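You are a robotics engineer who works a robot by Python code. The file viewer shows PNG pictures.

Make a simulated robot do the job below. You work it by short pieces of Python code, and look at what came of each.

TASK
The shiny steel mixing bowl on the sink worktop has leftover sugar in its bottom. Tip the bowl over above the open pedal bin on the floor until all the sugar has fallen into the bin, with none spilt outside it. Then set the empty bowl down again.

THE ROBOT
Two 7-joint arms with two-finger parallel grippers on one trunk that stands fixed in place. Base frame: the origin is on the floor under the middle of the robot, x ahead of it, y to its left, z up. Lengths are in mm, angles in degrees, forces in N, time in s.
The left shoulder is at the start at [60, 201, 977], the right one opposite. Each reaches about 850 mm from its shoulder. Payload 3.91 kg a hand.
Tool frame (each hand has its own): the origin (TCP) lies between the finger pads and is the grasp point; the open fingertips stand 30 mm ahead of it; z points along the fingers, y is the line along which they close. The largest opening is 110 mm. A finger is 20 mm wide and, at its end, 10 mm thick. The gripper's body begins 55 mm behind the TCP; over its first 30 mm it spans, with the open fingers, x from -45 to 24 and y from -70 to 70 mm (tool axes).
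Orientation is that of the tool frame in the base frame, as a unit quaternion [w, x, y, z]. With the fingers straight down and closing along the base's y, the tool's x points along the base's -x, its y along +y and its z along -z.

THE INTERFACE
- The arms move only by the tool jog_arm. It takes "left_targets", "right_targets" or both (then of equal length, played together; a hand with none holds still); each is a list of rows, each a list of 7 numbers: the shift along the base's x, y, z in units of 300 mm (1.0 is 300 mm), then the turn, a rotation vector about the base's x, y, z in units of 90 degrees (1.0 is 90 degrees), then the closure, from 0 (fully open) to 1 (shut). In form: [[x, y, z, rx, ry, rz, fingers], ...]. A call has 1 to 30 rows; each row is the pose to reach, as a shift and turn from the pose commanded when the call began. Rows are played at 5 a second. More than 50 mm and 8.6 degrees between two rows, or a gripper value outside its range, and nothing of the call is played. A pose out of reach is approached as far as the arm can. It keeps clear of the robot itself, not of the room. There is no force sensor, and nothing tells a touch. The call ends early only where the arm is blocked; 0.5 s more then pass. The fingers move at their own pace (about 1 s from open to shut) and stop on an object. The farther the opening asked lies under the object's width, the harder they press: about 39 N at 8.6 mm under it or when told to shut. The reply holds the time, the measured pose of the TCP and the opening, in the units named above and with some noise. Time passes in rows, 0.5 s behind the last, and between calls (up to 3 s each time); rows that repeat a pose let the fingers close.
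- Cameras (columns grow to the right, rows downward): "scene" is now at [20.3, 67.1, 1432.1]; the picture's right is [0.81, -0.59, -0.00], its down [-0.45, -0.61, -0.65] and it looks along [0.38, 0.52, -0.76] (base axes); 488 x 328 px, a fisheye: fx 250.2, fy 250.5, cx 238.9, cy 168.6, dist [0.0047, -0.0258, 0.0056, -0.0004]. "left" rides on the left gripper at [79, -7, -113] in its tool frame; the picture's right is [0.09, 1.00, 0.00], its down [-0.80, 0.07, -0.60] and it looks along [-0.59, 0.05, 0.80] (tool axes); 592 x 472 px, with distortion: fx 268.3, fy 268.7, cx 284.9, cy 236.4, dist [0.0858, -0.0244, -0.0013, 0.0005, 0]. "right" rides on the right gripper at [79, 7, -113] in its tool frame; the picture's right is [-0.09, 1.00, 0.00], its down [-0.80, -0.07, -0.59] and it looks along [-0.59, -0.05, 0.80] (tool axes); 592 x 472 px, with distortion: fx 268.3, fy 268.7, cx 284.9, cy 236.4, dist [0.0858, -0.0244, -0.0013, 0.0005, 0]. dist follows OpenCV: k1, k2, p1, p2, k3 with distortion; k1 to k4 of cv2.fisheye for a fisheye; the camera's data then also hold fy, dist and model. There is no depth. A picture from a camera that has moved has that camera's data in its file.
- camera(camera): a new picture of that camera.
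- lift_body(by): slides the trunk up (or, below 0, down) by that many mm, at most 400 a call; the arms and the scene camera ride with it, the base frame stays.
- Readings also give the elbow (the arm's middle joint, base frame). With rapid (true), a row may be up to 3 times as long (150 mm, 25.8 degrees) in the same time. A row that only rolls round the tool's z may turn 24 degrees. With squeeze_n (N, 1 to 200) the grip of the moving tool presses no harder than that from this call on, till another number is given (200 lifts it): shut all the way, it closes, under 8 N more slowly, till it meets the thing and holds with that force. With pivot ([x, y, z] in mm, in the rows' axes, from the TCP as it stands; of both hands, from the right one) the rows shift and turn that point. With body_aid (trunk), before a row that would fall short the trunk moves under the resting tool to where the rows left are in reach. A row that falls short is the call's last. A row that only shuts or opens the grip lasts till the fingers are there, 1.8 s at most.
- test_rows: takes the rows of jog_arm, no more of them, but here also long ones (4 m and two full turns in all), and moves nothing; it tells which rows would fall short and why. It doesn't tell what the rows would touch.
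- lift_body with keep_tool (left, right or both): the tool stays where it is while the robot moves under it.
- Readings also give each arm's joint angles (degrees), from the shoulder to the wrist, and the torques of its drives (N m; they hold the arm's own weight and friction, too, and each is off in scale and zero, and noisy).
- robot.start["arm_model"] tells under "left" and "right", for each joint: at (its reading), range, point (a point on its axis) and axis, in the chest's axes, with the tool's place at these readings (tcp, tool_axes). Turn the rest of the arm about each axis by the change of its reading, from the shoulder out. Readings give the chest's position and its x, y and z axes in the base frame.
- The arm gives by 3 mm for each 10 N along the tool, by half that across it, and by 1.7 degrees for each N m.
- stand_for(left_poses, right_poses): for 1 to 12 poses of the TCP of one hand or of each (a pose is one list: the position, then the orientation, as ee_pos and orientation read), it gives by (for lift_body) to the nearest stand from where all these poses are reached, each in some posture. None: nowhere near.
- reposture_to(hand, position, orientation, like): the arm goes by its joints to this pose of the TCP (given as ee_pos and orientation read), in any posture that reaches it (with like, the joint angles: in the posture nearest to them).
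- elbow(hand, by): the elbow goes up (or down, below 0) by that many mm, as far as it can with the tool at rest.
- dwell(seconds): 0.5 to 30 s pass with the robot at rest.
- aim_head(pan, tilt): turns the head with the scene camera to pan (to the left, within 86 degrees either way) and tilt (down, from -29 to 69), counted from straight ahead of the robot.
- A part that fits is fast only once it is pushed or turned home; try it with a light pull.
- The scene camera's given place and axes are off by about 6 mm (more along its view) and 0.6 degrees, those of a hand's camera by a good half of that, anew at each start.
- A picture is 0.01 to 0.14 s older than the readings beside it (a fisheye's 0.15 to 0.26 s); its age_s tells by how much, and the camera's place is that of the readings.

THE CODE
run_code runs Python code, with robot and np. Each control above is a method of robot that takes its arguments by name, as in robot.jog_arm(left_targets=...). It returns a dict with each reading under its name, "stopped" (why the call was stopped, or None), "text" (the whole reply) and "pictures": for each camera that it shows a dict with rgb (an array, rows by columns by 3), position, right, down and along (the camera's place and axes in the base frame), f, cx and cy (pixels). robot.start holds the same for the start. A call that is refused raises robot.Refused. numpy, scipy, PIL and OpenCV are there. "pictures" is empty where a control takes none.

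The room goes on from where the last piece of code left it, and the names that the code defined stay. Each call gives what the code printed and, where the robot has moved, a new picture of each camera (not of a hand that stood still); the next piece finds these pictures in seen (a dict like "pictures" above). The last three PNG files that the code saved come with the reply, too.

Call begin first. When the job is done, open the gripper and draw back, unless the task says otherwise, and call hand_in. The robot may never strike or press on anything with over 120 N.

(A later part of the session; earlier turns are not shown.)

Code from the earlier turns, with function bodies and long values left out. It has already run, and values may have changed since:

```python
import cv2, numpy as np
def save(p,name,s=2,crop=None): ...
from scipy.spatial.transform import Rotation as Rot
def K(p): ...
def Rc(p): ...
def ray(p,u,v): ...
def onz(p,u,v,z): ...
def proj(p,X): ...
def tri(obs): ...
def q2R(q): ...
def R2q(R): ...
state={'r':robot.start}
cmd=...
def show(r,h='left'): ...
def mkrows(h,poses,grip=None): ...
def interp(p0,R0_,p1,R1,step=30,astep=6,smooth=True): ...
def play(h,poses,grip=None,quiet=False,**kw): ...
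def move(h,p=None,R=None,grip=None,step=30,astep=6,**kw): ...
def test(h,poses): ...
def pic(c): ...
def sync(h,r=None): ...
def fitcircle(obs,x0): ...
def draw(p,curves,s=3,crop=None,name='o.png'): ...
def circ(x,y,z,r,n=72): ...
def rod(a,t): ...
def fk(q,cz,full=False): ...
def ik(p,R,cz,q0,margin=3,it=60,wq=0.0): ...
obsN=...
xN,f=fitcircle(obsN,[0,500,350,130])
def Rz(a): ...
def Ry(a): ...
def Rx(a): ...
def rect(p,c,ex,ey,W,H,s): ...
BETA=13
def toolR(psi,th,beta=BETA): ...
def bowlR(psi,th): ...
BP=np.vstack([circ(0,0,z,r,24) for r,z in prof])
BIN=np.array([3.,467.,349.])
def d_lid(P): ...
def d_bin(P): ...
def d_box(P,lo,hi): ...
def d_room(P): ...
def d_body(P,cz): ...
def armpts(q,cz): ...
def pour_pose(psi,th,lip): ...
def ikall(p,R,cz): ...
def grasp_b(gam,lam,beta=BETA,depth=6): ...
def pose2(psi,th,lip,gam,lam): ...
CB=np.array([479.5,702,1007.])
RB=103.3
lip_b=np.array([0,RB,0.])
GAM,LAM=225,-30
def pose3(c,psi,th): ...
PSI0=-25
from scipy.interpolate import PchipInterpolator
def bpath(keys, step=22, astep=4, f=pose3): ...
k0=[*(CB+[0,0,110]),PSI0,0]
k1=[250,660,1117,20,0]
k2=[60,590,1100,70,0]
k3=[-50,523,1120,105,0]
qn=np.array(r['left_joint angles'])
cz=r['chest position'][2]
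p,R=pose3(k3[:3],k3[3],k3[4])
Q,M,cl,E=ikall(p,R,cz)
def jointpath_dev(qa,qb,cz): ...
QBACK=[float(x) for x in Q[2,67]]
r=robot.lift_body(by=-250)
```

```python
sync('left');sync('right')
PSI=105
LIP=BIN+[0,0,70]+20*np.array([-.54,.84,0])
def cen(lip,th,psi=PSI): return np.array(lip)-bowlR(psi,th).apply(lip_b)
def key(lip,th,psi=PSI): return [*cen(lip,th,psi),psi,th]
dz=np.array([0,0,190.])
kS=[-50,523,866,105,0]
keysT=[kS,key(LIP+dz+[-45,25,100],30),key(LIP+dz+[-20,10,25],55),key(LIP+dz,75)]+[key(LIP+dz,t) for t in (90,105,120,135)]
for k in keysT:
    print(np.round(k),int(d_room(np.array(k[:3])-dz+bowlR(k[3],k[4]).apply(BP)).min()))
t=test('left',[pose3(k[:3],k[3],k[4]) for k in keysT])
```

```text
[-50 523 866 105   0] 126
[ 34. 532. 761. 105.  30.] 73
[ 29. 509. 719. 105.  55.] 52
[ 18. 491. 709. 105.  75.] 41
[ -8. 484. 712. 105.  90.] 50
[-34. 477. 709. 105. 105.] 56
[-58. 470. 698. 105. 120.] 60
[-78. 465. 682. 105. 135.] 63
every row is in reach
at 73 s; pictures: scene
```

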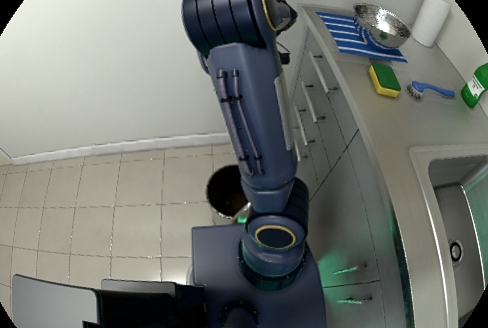

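```python
def clr(r,shift=0):
    cz=r['chest position'][2]-shift
    P,rad=armpts(np.array(r['left_joint angles']),cz)
    return int((d_room(P)-rad).min()),int((d_body(P[3:],cz)-rad[3:]).min())
for a,b in zip(keysT[:-1],keysT[1:]):
    r=play('left',bpath([a,b],35,6)); print('   th',b[4],'clr',clr(r),'real',clr(r,190))
    if np.linalg.norm(np.array(r['left_ee_pos'])-cmd['left'][0])>8 or clr(r)[0]<40: break
L9=pic('left');save(L9,'a.png',2);save(pic('scene'),'scene.png',3)
```

```text
t 75.0 stopped None pos [77.1, 612.5, 790.2] q [-0.094, 0.959, -0.261, -0.058] gap 110.2
  joints [-19.5, -24.5, -83.3, 106.3, -49.5, 54.4, 102.9] elbow [-70.9, 349.8, 1137.9] chest [-0.8, 1.0, 866.5] tq [0.97, 5.93, 1.77, -4.19, -0.16, -0.18, -0.05]
   th 30 clr (72, 158) real (72, 153)
t 76.9 stopped None pos [55.5, 587.4, 770.9] q [-0.198, 0.944, -0.229, 0.128] gap 110.2
  joints [-3.7, -46.7, -73.8, 117.2, -50.5, 39.2, 96.2] elbow [-184.6, 296.0, 1078.2] chest [-1.1, 0.9, 866.3] tq [3.23, 6.13, 2.87, -2.46, 0.13, -0.58, -0.1]
   th 55 clr (139, 99) real (100, 99)
t 78.4 stopped None pos [23.6, 563.8, 774.0] q [-0.281, 0.898, -0.196, 0.276] gap 110.2
  joints [3.4, -71.3, -71.1, 119.9, -45.3, 39.3, 80.5] elbow [-259.5, 221.5, 974.7] chest [-1.2, -1.3, 866.9] tq [4.62, 8.69, 3.79, -1.2, 0.34, -0.47, -0.12]
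   th 75 clr (211, 37) real (94, 37)
t 79.7 stopped None pos [-17.4, 552.4, 781.4] q [-0.329, 0.846, -0.174, 0.381] gap 110.2
  joints [8.3, -83.0, -73.4, 114.9, -28.2, 45.3, 58.9] elbow [-271.9, 171.7, 920.8] chest [-1.1, -0.2, 866.1] tq [5.62, 8.72, 3.9, 0.92, 0.49, -0.4, -0.02]
   th 90 clr (220, -9) real (93, -9)
t 81.5 stopped None pos [-61.1, 539.7, 777.7] q [-0.377, 0.782, -0.14, 0.476] gap 110.2
  joints [11.6, -83.6, -85.5, 107.5, -1.0, 52.8, 30.9] elbow [-268.1, 149.3, 926.6] chest [-0.7, -0.3, 867.5] tq [4.35, 9.9, 4.48, 0.16, 0.74, 0.13, -0.03]
   th 105 clr (222, -28) real (98, -28)
t 82.8 stopped None pos [-102.5, 528.0, 761.6] q [-0.419, 0.702, -0.107, 0.566] gap 110.2
  joints [9.5, -83.6, -99.2, 98.3, 18.9, 67.9, 12.4] elbow [-268.0, 162.7, 918.3] chest [-1.2, -1.1, 866.2] tq [5.43, 10.64, 4.11, 0.68, 0.6, 0.48, 0.01]
   th 120 clr (219, -17) real (94, -17)
t 84.0 stopped None pos [-138.7, 519.8, 734.7] q [-0.455, 0.609, -0.073, 0.645] gap 110.2
  joints [1.4, -83.6, -115.4, 87.4, 35.2, 87.1, 0.2] elbow [-276.0, 206.7, 907.1] chest [-1.2, -1.0, 866.0] tq [5.45, 12.53, 3.58, 0.61, 0.55, 0.82, -0.07]
   th 135 clr (212, 26) real (82, 26)
at 84 s; pictures: scene, left, a.png, scene.png
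```

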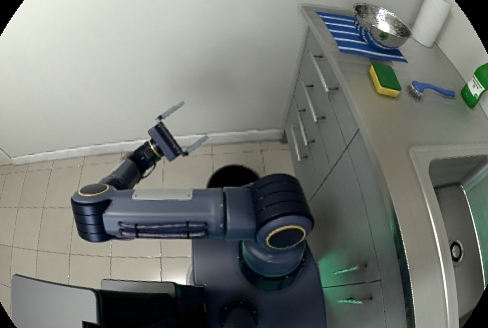

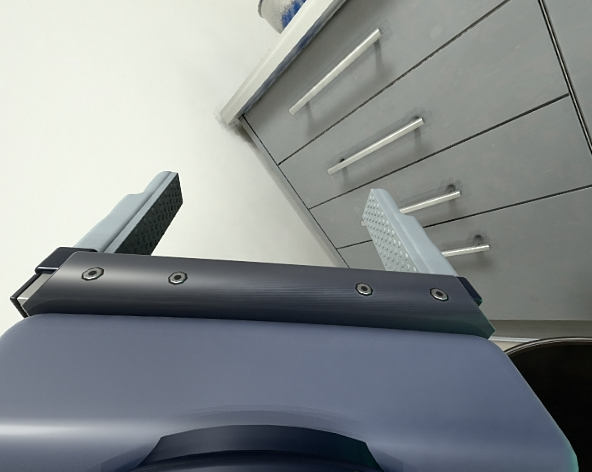

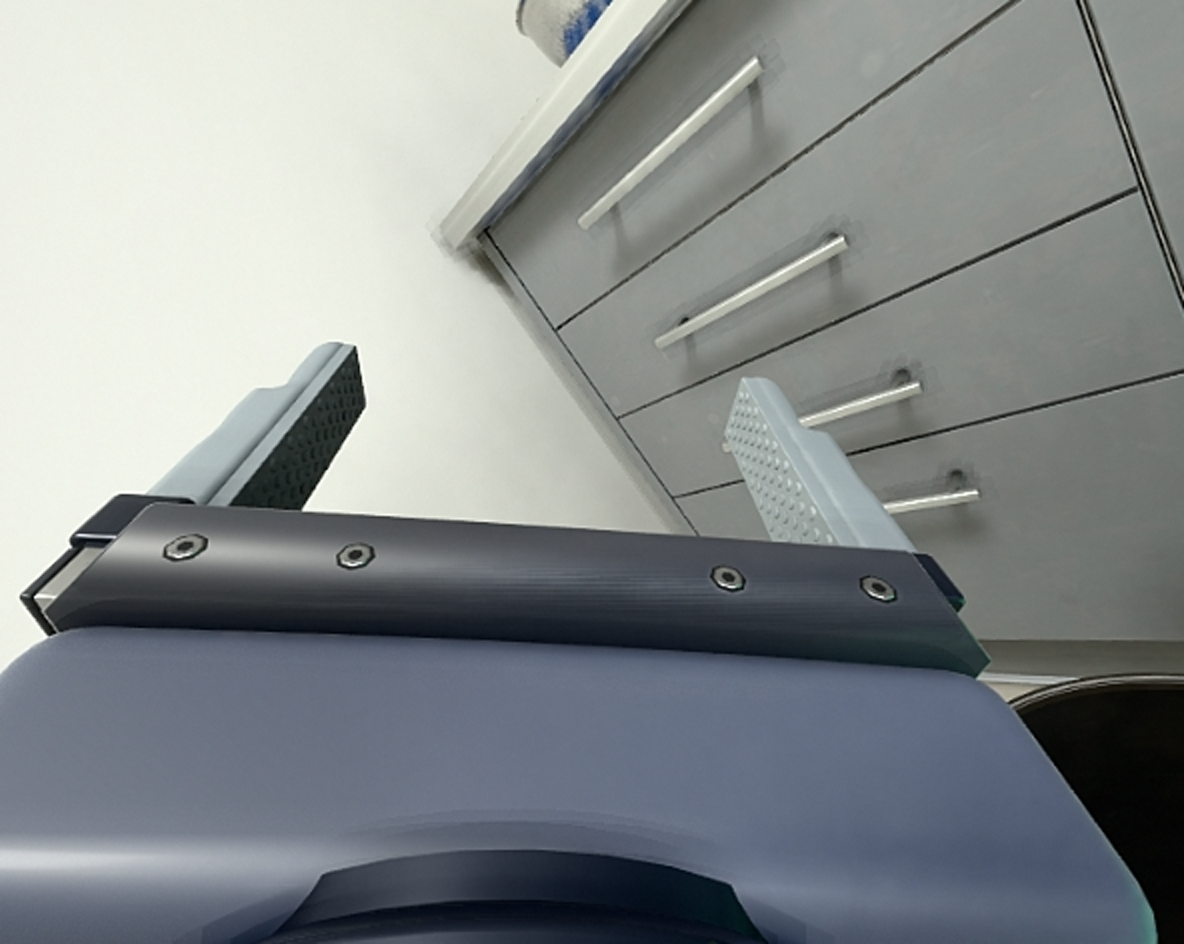

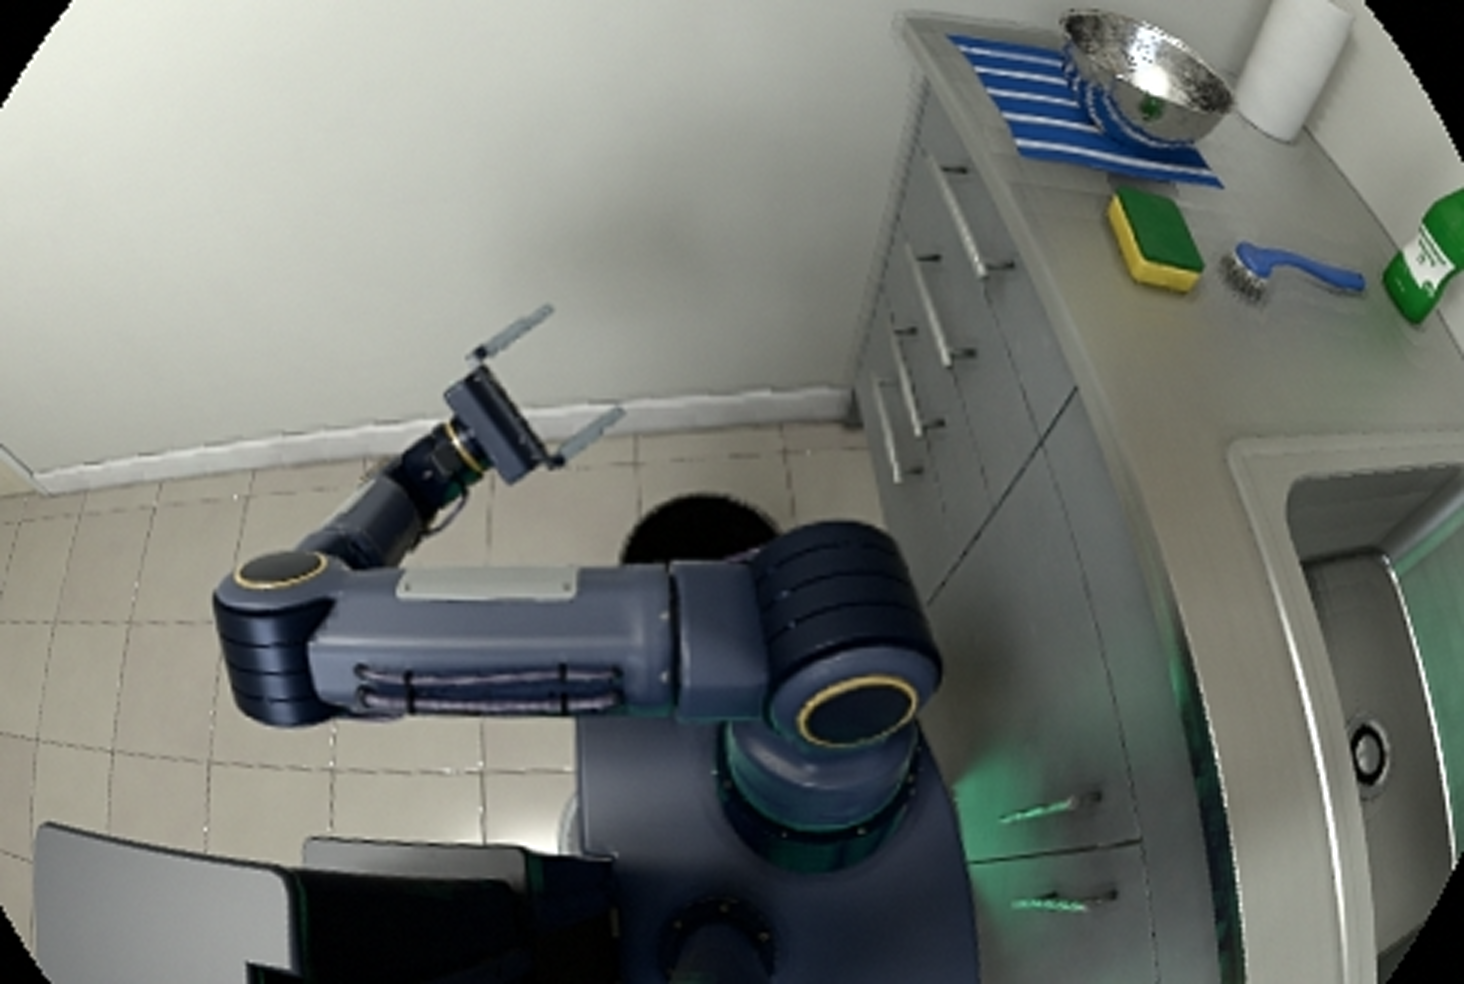

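```python
rev=keysT[::-1]
for a,b in zip(rev[:5],rev[1:6]):
    r=play('left',bpath([a,b],35,6),quiet=True); print('   th',b[4],r['left_joint angles'],r['left_elbow'],'clr',clr(r))
r=robot.elbow(hand='left',by=80); state['r']=r; show(r)
```

```text
th 120 [4.1, -69.1, -115.9, 97.9, 37.1, 75.9, -3.8] [-254.3, 220.3, 990.3] clr (218, 38)
   th 105 [6.8, -55.0, -112.0, 107.4, 39.6, 63.9, -4.7] [-214.9, 237.6, 1062.5] clr (222, 51)
   th 90 [8.5, -41.4, -105.9, 115.1, 42.4, 51.3, -3.4] [-161.5, 257.1, 1118.7] clr (212, 69)
   th 75 [6.9, -27.5, -100.5, 119.5, 45.1, 39.3, 0.9] [-94.2, 288.9, 1152.6] clr (194, 107)
   th 55 [1.1, -5.5, -100.2, 117.4, 41.6, 34.4, 16.6] [25.3, 313.2, 1183.3] clr (140, 180)
t 90.7 stopped None pos [55.3, 586.5, 770.1] q [-0.201, 0.943, -0.231, 0.13] gap 110.2
  joints [1.2, -5.6, -100.1, 117.4, 41.7, 34.4, 16.4] elbow [25.3, 313.2, 1183.3] chest [0.5, -0.4, 866.3] tq [0.82, 0.98, -0.45, -3.74, 0.24, 0.1, -0.07]
at 91 s; pictures: scene, left
```

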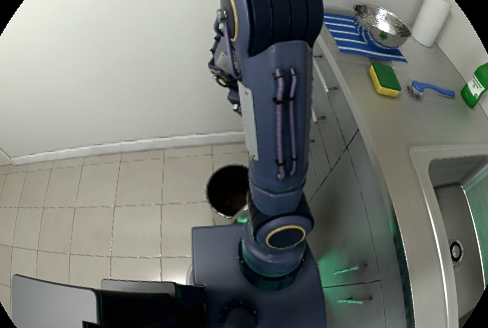

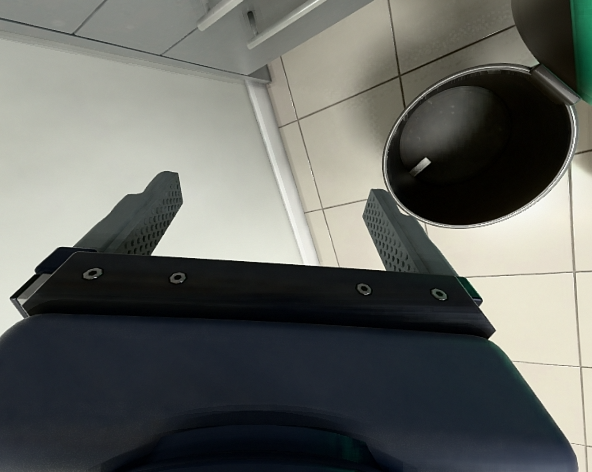

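```python
L10=pic('left'); draw(L10,[circ(*BIN,122)],4,(350,20,592,260),'a.png')
Q55=r['left_joint angles']
for a,b in zip(rev[5:-1],rev[6:]):
    r=play('left',bpath([a,b],35,6),quiet=True); print('   th',b[4],r['left_joint angles'],r['left_elbow'],'clr',clr(r),clr(r,190))
```

```text
th 30 [-24.7, -5.4, -105.0, 106.5, -19.9, 41.7, 80.0] [30.9, 330.6, 1180.5] clr (74, 188) (74, 177)
   th 0 [-27.2, -1.9, -106.3, 98.8, -41.9, 67.5, 84.8] [50.3, 321.3, 1185.0] clr (110, 195) (99, 183)
at 95 s; pictures: scene, left, a.png
```

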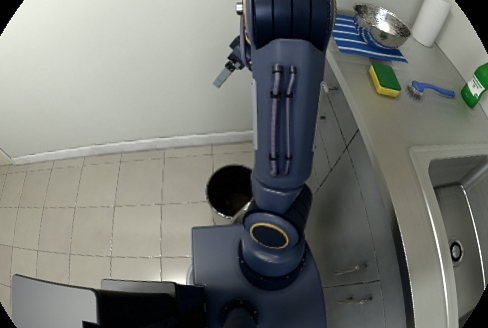

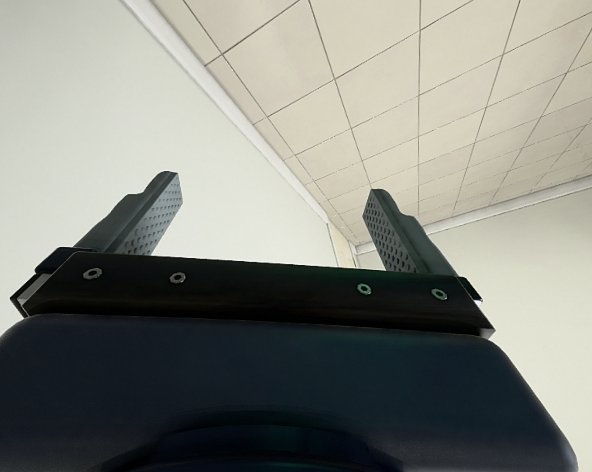

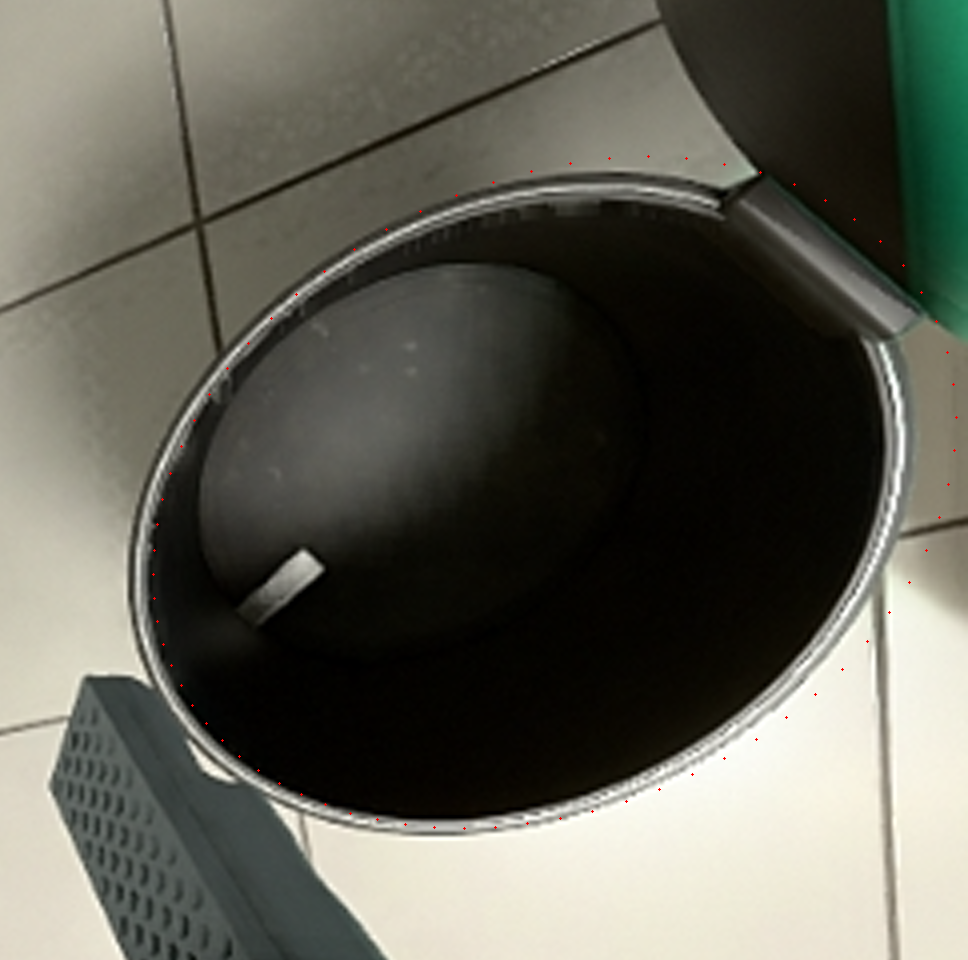

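```python
p10=np.array([(128,580),(160,455),(250,330),(400,225),(600,172),(700,180),(915,430),(895,560),(800,690),(640,797),(450,837),(300,812),(170,710)])/4+[350,20]-.375
xN,f=fitcircle(obsN+[(L10,p10)],xN);print(xN,f.std())
QTOP=r['left_joint angles']
r=robot.lift_body(by=250); state['r']=r; show(r); sync('left'); sync('right')
kT=[-50,523,1117,105,0]
k2=[60,570,1117,70,0]
t=test('left',[pose3(k[:3],k[3],k[4]) for k in (kT,k2,k1,k0)])
r=move('left',*pose3(kT[:3],kT[3],kT[4]))
for a,b in ((kT,k2),(k2,k1),(k1,k0)):
    r=play('left',bpath([a,b],40,7))
```

```text
[  2.61 469.75 350.77 121.7 ] 2.9843960561334892
t 98.2 stopped None pos [0.6, 607.0, 1107.6] q [0.035, 0.919, -0.278, -0.278] gap 110.2
  joints [-26.0, -2.0, -105.0, 98.7, -42.0, 67.7, 84.8] elbow [47.5, 323.5, 1432.8] chest [-0.9, 0.9, 1116.4] tq [0.24, 4.42, -0.43, -5.07, -0.4, 0.19, -0.11]
every row is in reach
t 99.4 stopped None pos [-3.4, 608.2, 1112.6] q [0.041, 0.919, -0.275, -0.278] gap 110.2
  joints [-25.1, -1.6, -105.0, 98.0, -41.0, 68.3, 83.5] elbow [51.2, 321.9, 1434.3] chest [-0.8, 0.8, 1116.5] tq [-0.06, 3.77, -0.68, -4.77, -0.34, 0.05, -0.11]
t 101.5 stopped None pos [148.6, 609.3, 1112.4] q [-0.044, 0.793, -0.54, -0.279] gap 110.2
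  joints [-42.7, -1.7, -97.7, 102.1, -51.4, 64.9, 78.4] elbow [53.4, 324.0, 1433.0] chest [0.6, -0.8, 1117.7] tq [-0.87, 4.17, 0.72, -5.24, -0.39, 0.15, -0.03]
t 104.1 stopped None pos [338.2, 618.2, 1115.0] q [0.156, -0.49, 0.825, 0.235] gap 110.2
  joints [-81.0, -24.1, -101.3, 94.1, -77.2, 69.3, 57.7] elbow [40.9, 436.8, 1363.0] chest [0.7, -0.5, 1118.0] tq [-1.87, 10.6, 2.64, -3.84, -0.49, -0.2, -0.06]
t 107.0 stopped None pos [512.2, 610.4, 1112.1] q [0.232, -0.139, 0.95, 0.156] gap 110.2
  joints [-105.4, -43.3, -102.7, 71.7, -81.7, 66.0, 12.9] elbow [120.3, 498.2, 1272.1] chest [1.1, -0.3, 1118.0] tq [-2.98, 14.5, 4.31, -1.88, -0.27, -0.47, -0.08]
at 107 s; pictures: scene, right, left
```

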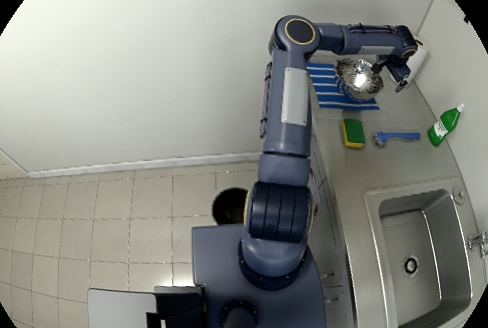

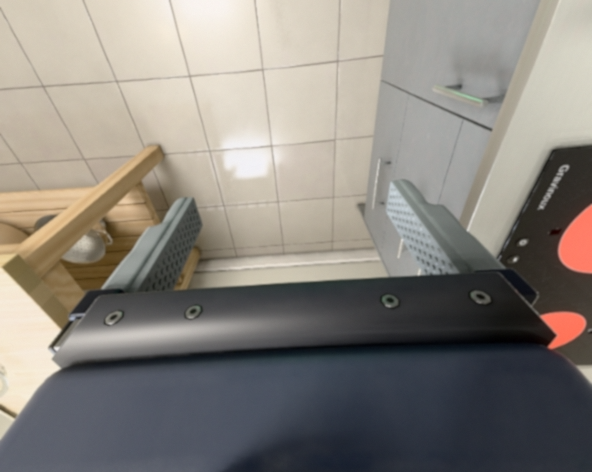

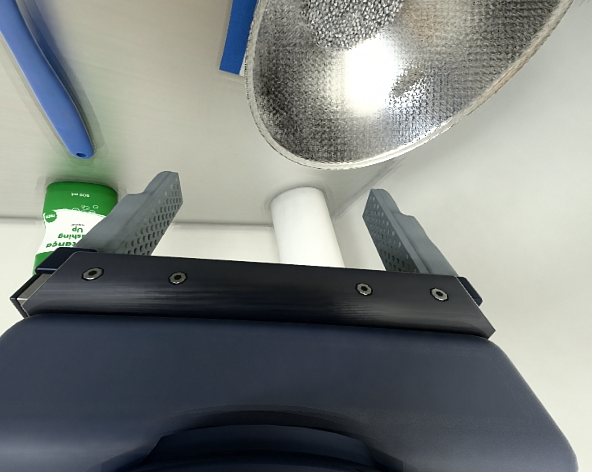

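```python
BIN=np.array([2.5,470,351.])
pG,RGr=pose3(CB,PSI0,0)
up=Rz(PSI0+45).apply([0,-np.sin(np.radians(BETA)),np.cos(np.radians(BETA))])
t=test('left',[(pG+up*55,RGr),(pG,RGr)])
r=move('left',pG+up*55,RGr,grip=0.545,step=15)
r=robot.dwell(seconds=1);state['r']=r;show(r)
L11=pic('left')
draw(L11,[circ(*CB,103.3,180),circ(*CB,96.5,180),np.array([pG+up*s for s in range(-30,56,3)])],2,None,'a.png')
r=robot.aim_head(pan=55,tilt=45); S11=pic('scene'); save(S11,'scene.png',6,(170,60,340,200))
```

```text
every row is in reach
t 108.6 stopped None pos [514.3, 599.7, 1055.2] q [0.232, -0.139, 0.95, 0.157] gap 50.4
  joints [-104.9, -46.7, -106.4, 77.8, -86.9, 60.7, 19.6] elbow [125.7, 504.0, 1256.4] chest [1.1, -0.3, 1118.0] tq [-3.4, 14.2, 4.07, -2.19, -0.33, -0.39, -0.09]
t 109.6 stopped None pos [514.3, 599.6, 1055.3] q [0.232, -0.139, 0.95, 0.157] gap 50.4
  joints [-104.9, -46.7, -106.4, 77.7, -86.8, 60.7, 19.5] elbow [125.7, 504.0, 1256.4] chest [1.1, -0.3, 1118.0] tq [-3.4, 14.23, 3.65, -2.16, -0.29, -0.43, -0.08]
at 111 s; pictures: scene, left, a.png, scene.png
```

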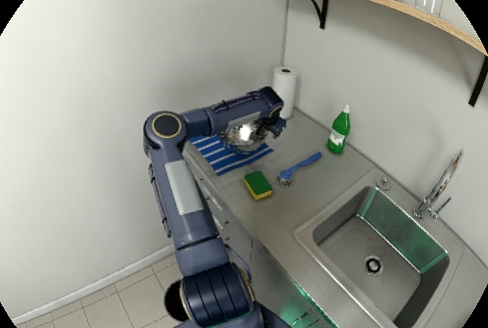

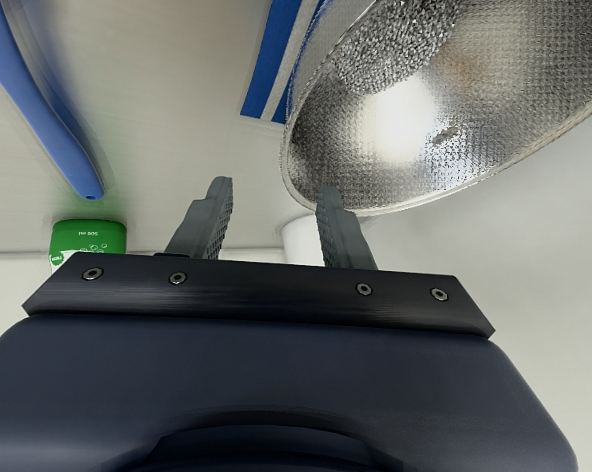

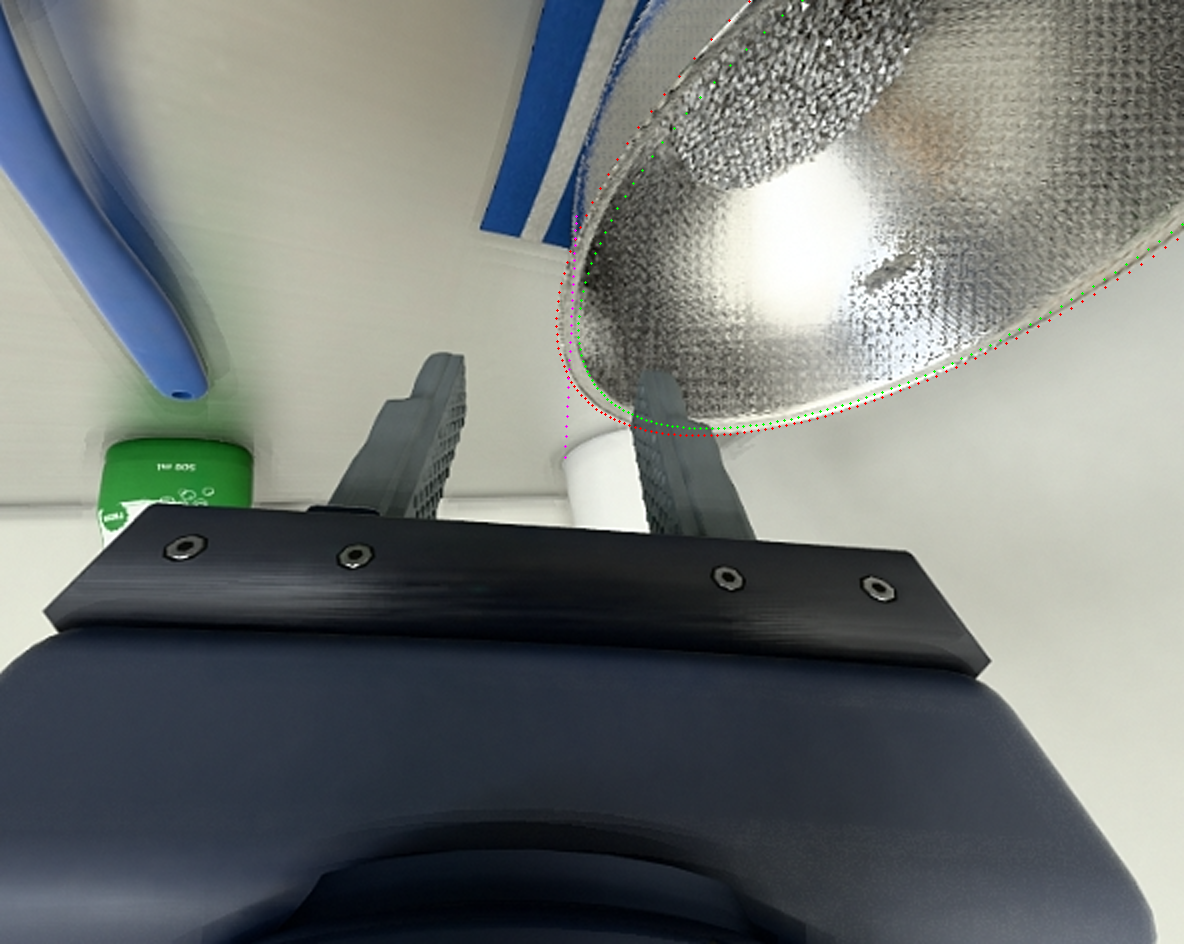

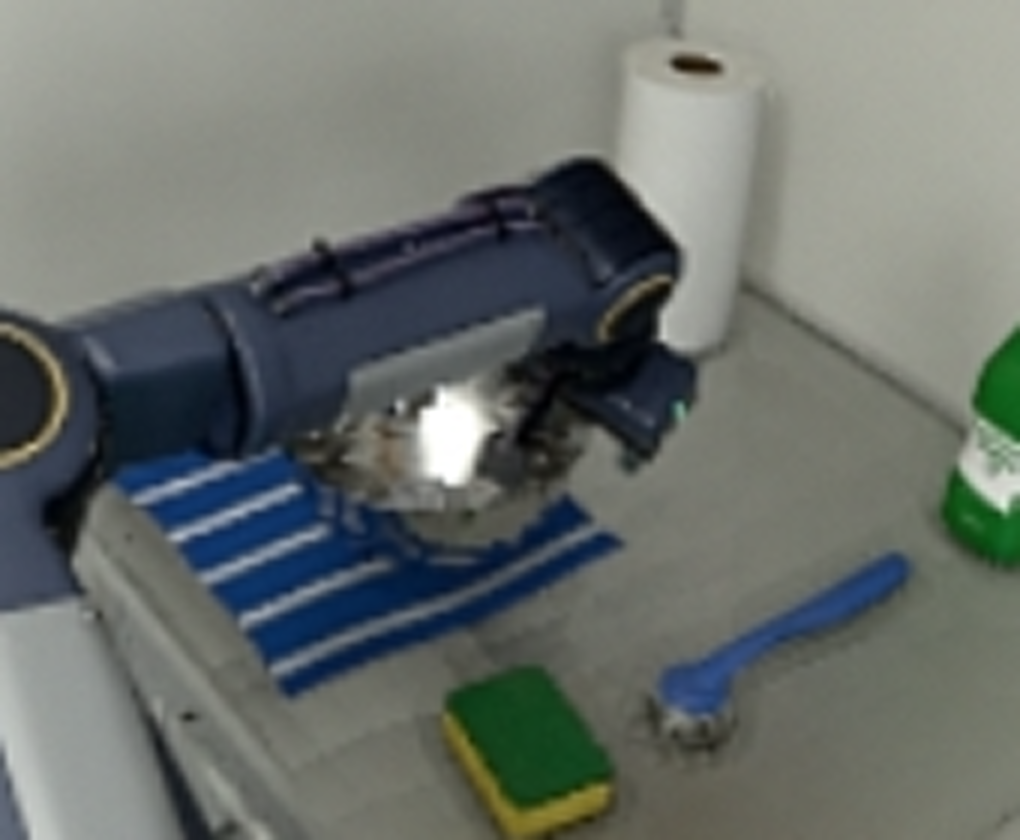

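```python
r=move('left',pG,RGr,step=10)
r=robot.dwell(seconds=0.7);state['r']=r;show(r)
L12=pic('left')
def toolpts(r,P): return np.array(r['left_ee_pos'])+q2R(r['left_orientation']).apply(P)
g=r['left_finger_gap']/2
fp=np.array([[x,y,z] for x in (10,-10) for y in (g,-g) for z in range(-30,31,3)])
draw(L12,[circ(*CB,103.3,180),circ(*CB,96.5,180),toolpts(r,fp)],4,(150,60,450,290),'a.png')
```

```text
t 113.2 stopped None pos [512.7, 611.3, 1001.5] q [0.232, -0.139, 0.95, 0.157] gap 50.4
  joints [-103.8, -51.2, -109.8, 78.9, -91.6, 55.7, 21.6] elbow [125.3, 512.0, 1227.7] chest [-0.0, 0.1, 1117.3] tq [-3.51, 14.17, 4.01, -1.73, -0.38, -0.44, 0.0]
t 113.9 stopped None pos [512.8, 611.2, 1001.5] q [0.231, -0.138, 0.95, 0.156] gap 50.4
  joints [-103.9, -51.2, -109.8, 78.9, -91.6, 55.7, 21.6] elbow [125.3, 512.0, 1227.7] chest [0.1, 0.1, 1117.3] tq [-3.37, 14.64, 4.09, -1.93, -0.28, -0.4, -0.05]
at 114 s; pictures: scene, left, a.png
```

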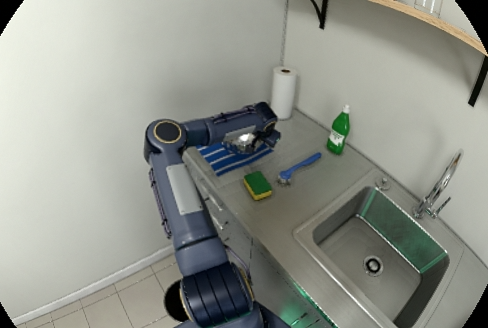

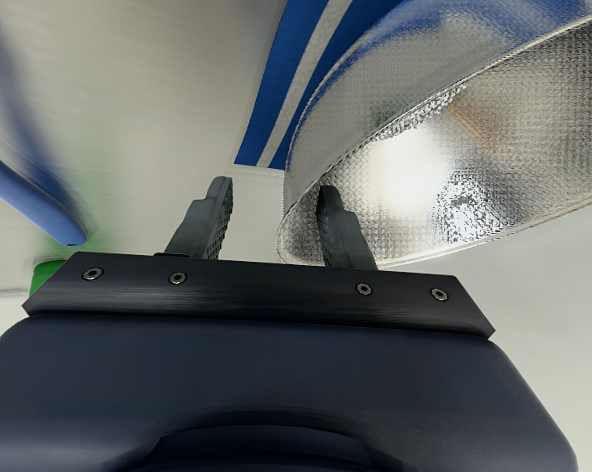

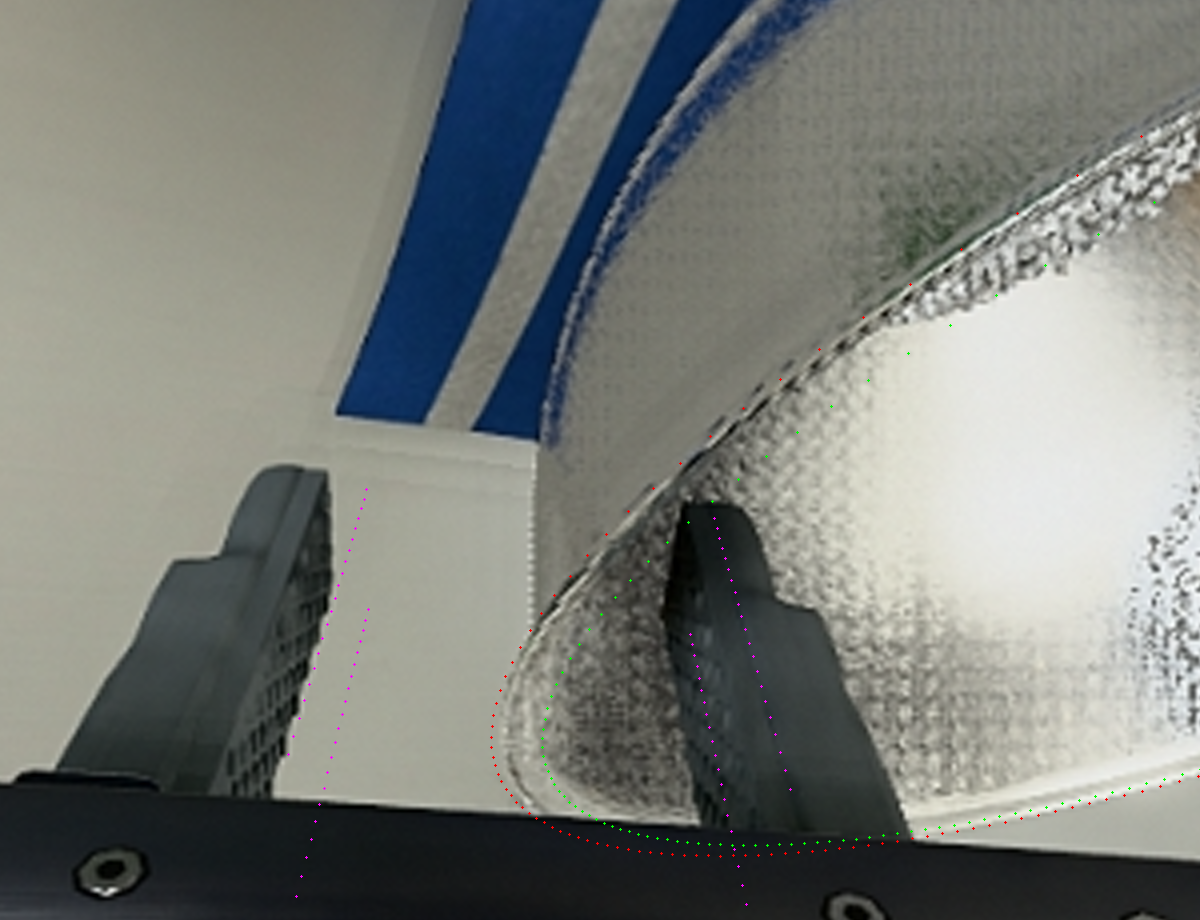

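```python
sh=Rz(PSI0+45).apply([0,6.,0]); CB=CB+sh; print(CB)
pG,RGr=pose3(CB,PSI0,0)
r=move('left',pG,RGr,step=4)
r=play('left',[(pG,RGr,g) for g in (0.65,0.75,0.82,0.86)]+[(pG,RGr,0.86)]*2)
L13=pic('left'); save(L13,'a.png',4,(150,60,450,290))
```

```text
[ 477.45  707.64 1007.  ]
t 114.7 stopped None pos [509.0, 616.2, 1002.7] q [0.231, -0.138, 0.951, 0.155] gap 50.4
  joints [-103.4, -51.2, -109.5, 78.5, -91.1, 55.7, 20.7] elbow [121.0, 514.5, 1230.9] chest [-0.0, 0.2, 1117.3] tq [-3.22, 15.29, 4.37, -1.24, -0.33, -0.41, -0.1]
t 116.9 stopped None pos [509.2, 616.3, 1002.7] q [0.233, -0.138, 0.949, 0.159] gap 14.9
  joints [-103.3, -51.2, -109.6, 78.7, -91.5, 55.4, 20.9] elbow [121.0, 514.5, 1230.9] chest [-0.0, 0.1, 1117.3] tq [-3.61, 14.39, 4.06, -2.12, -0.29, -0.37, -0.09]
at 117 s; pictures: scene, left, a.png
```

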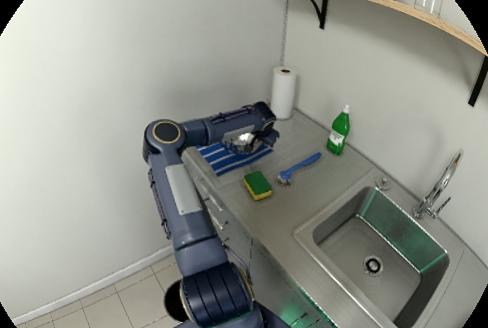

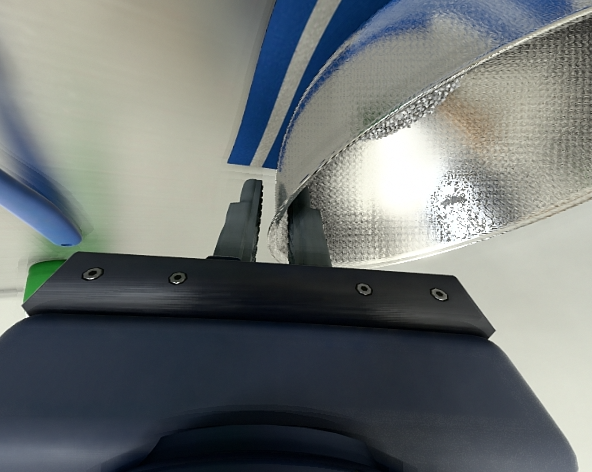

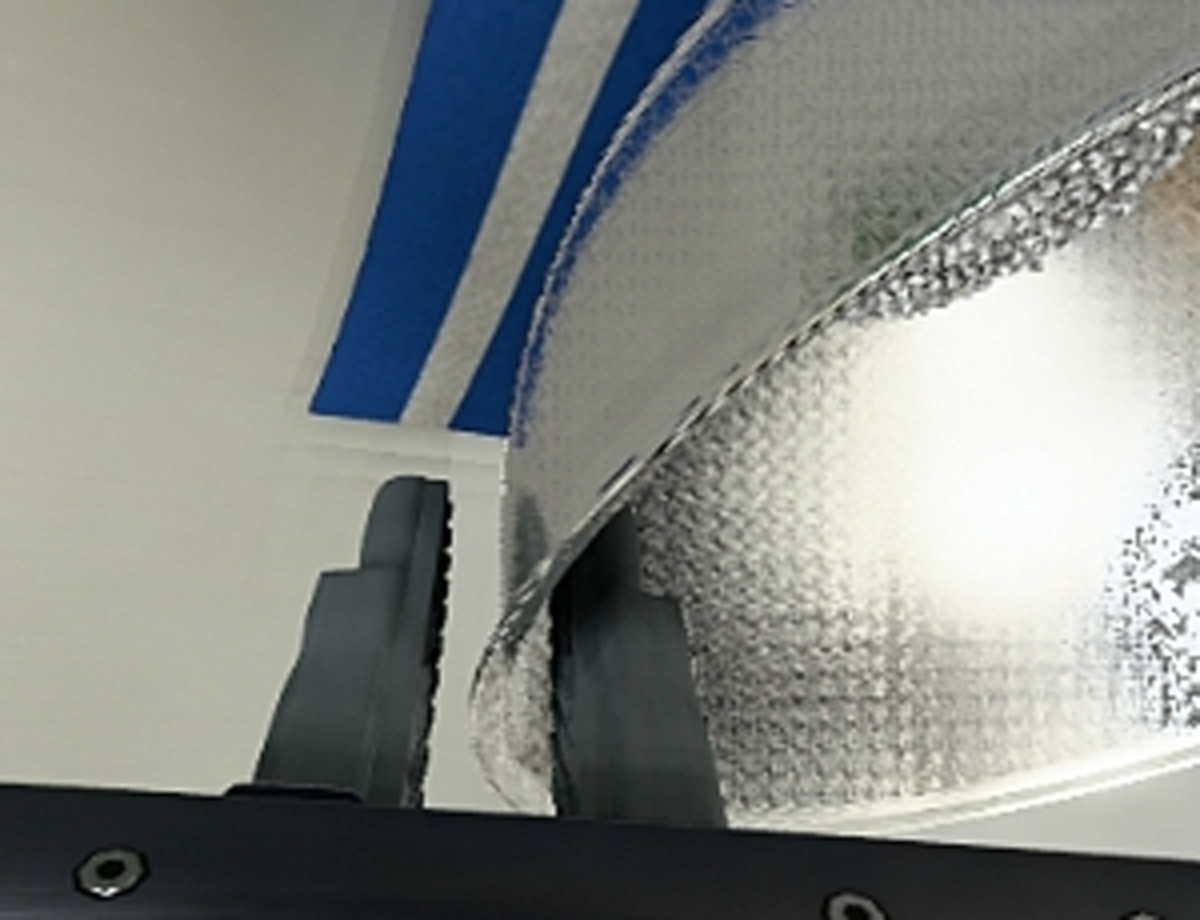

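```python
r=play('left',[(pG,RGr,g) for g in (0.90,0.93,0.96,1.0)]+[(pG,RGr,1.0)]*4)
r=robot.dwell(seconds=0.5);state['r']=r;show(r)
L14=pic('left'); save(L14,'a.png',2); rGrasp=r
```

```text
t 119.9 stopped None pos [509.4, 615.9, 1001.4] q [0.233, -0.141, 0.95, 0.152] gap 11.5
  joints [-103.3, -51.4, -109.4, 78.2, -90.8, 55.6, 20.5] elbow [121.7, 515.7, 1228.8] chest [0.1, 0.3, 1117.3] tq [-3.65, 15.4, 4.87, -2.09, -0.48, -0.52, -0.2]
t 120.4 stopped None pos [509.4, 615.9, 1001.4] q [0.233, -0.141, 0.95, 0.152] gap 11.5
  joints [-103.3, -51.4, -109.4, 78.2, -90.8, 55.6, 20.5] elbow [121.7, 515.7, 1228.8] chest [0.1, 0.3, 1117.3] tq [-3.83, 15.29, 4.43, -2.26, -0.57, -0.49, -0.16]
at 120 s; pictures: scene, left, a.png
```

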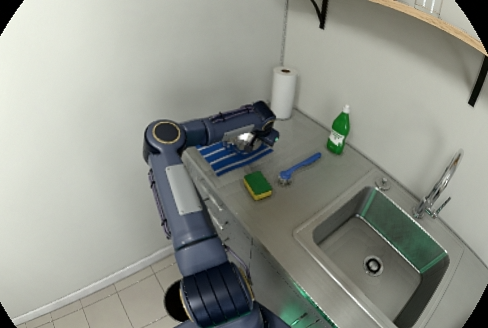

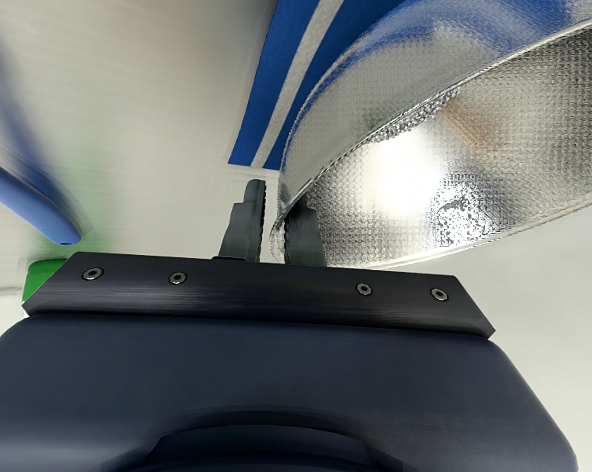

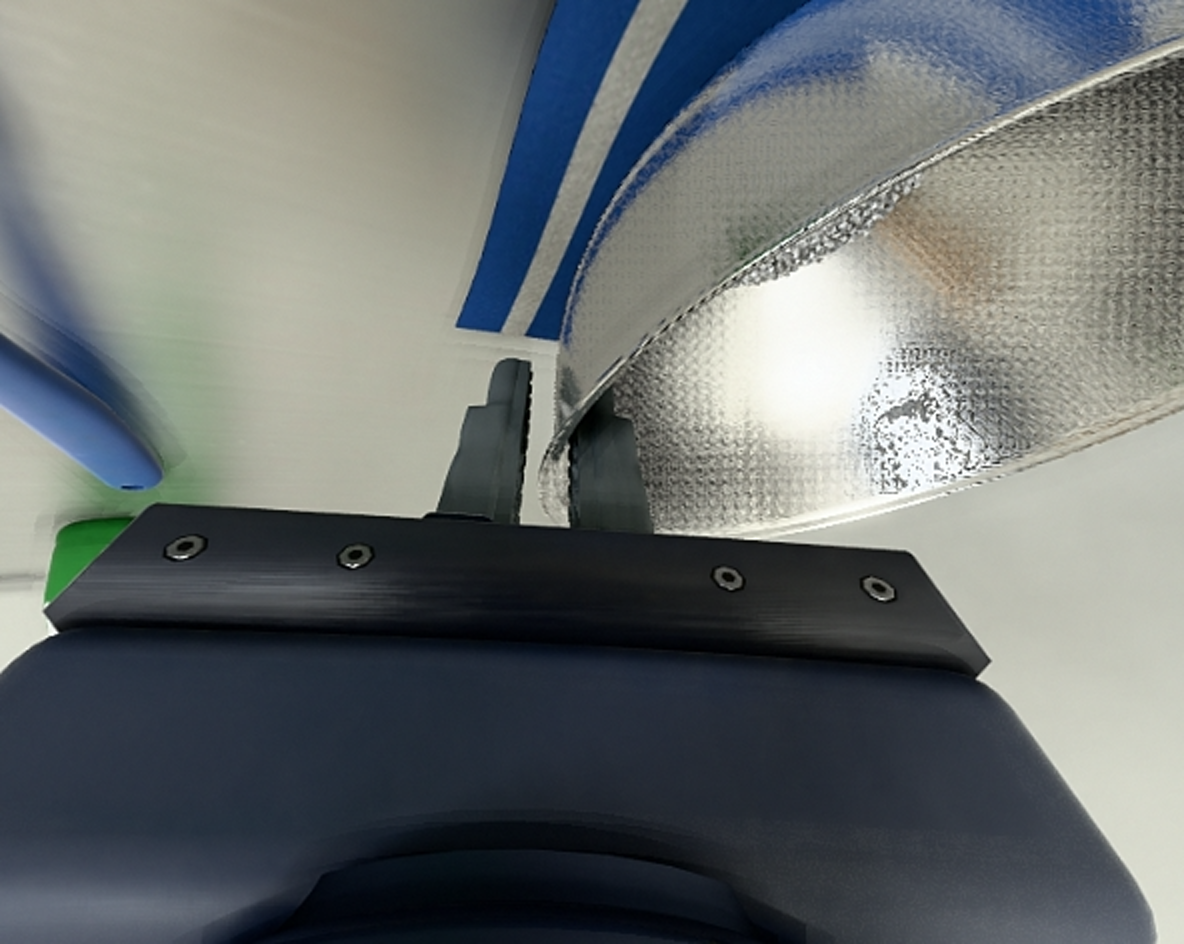

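```python
r=move('left',pG+[0,0,25],RGr,step=5)
r=robot.dwell(seconds=1.5);state['r']=r;show(r)
L15=pic('left'); save(L15,'a.png',2)
S15=pic('scene'); save(S15,'scene.png',6,(170,60,340,200))
```

```text
t 122.1 stopped None pos [509.8, 616.7, 1028.5] q [0.233, -0.14, 0.95, 0.155] gap 11.5
  joints [-103.3, -49.2, -107.7, 77.4, -88.5, 57.7, 18.7] elbow [119.8, 510.8, 1242.3] chest [0.2, 0.3, 1117.3] tq [-3.53, 15.14, 4.52, -1.79, -0.48, -0.48, -0.2]
t 123.6 stopped None pos [509.7, 616.8, 1028.3] q [0.233, -0.14, 0.95, 0.155] gap 11.5
  joints [-103.3, -49.2, -107.7, 77.4, -88.5, 57.7, 18.7] elbow [119.8, 510.8, 1242.3] chest [0.2, 0.3, 1117.3] tq [-3.82, 15.3, 4.38, -2.36, -0.57, -0.54, -0.19]
at 124 s; pictures: scene, left, a.png, scene.png
```

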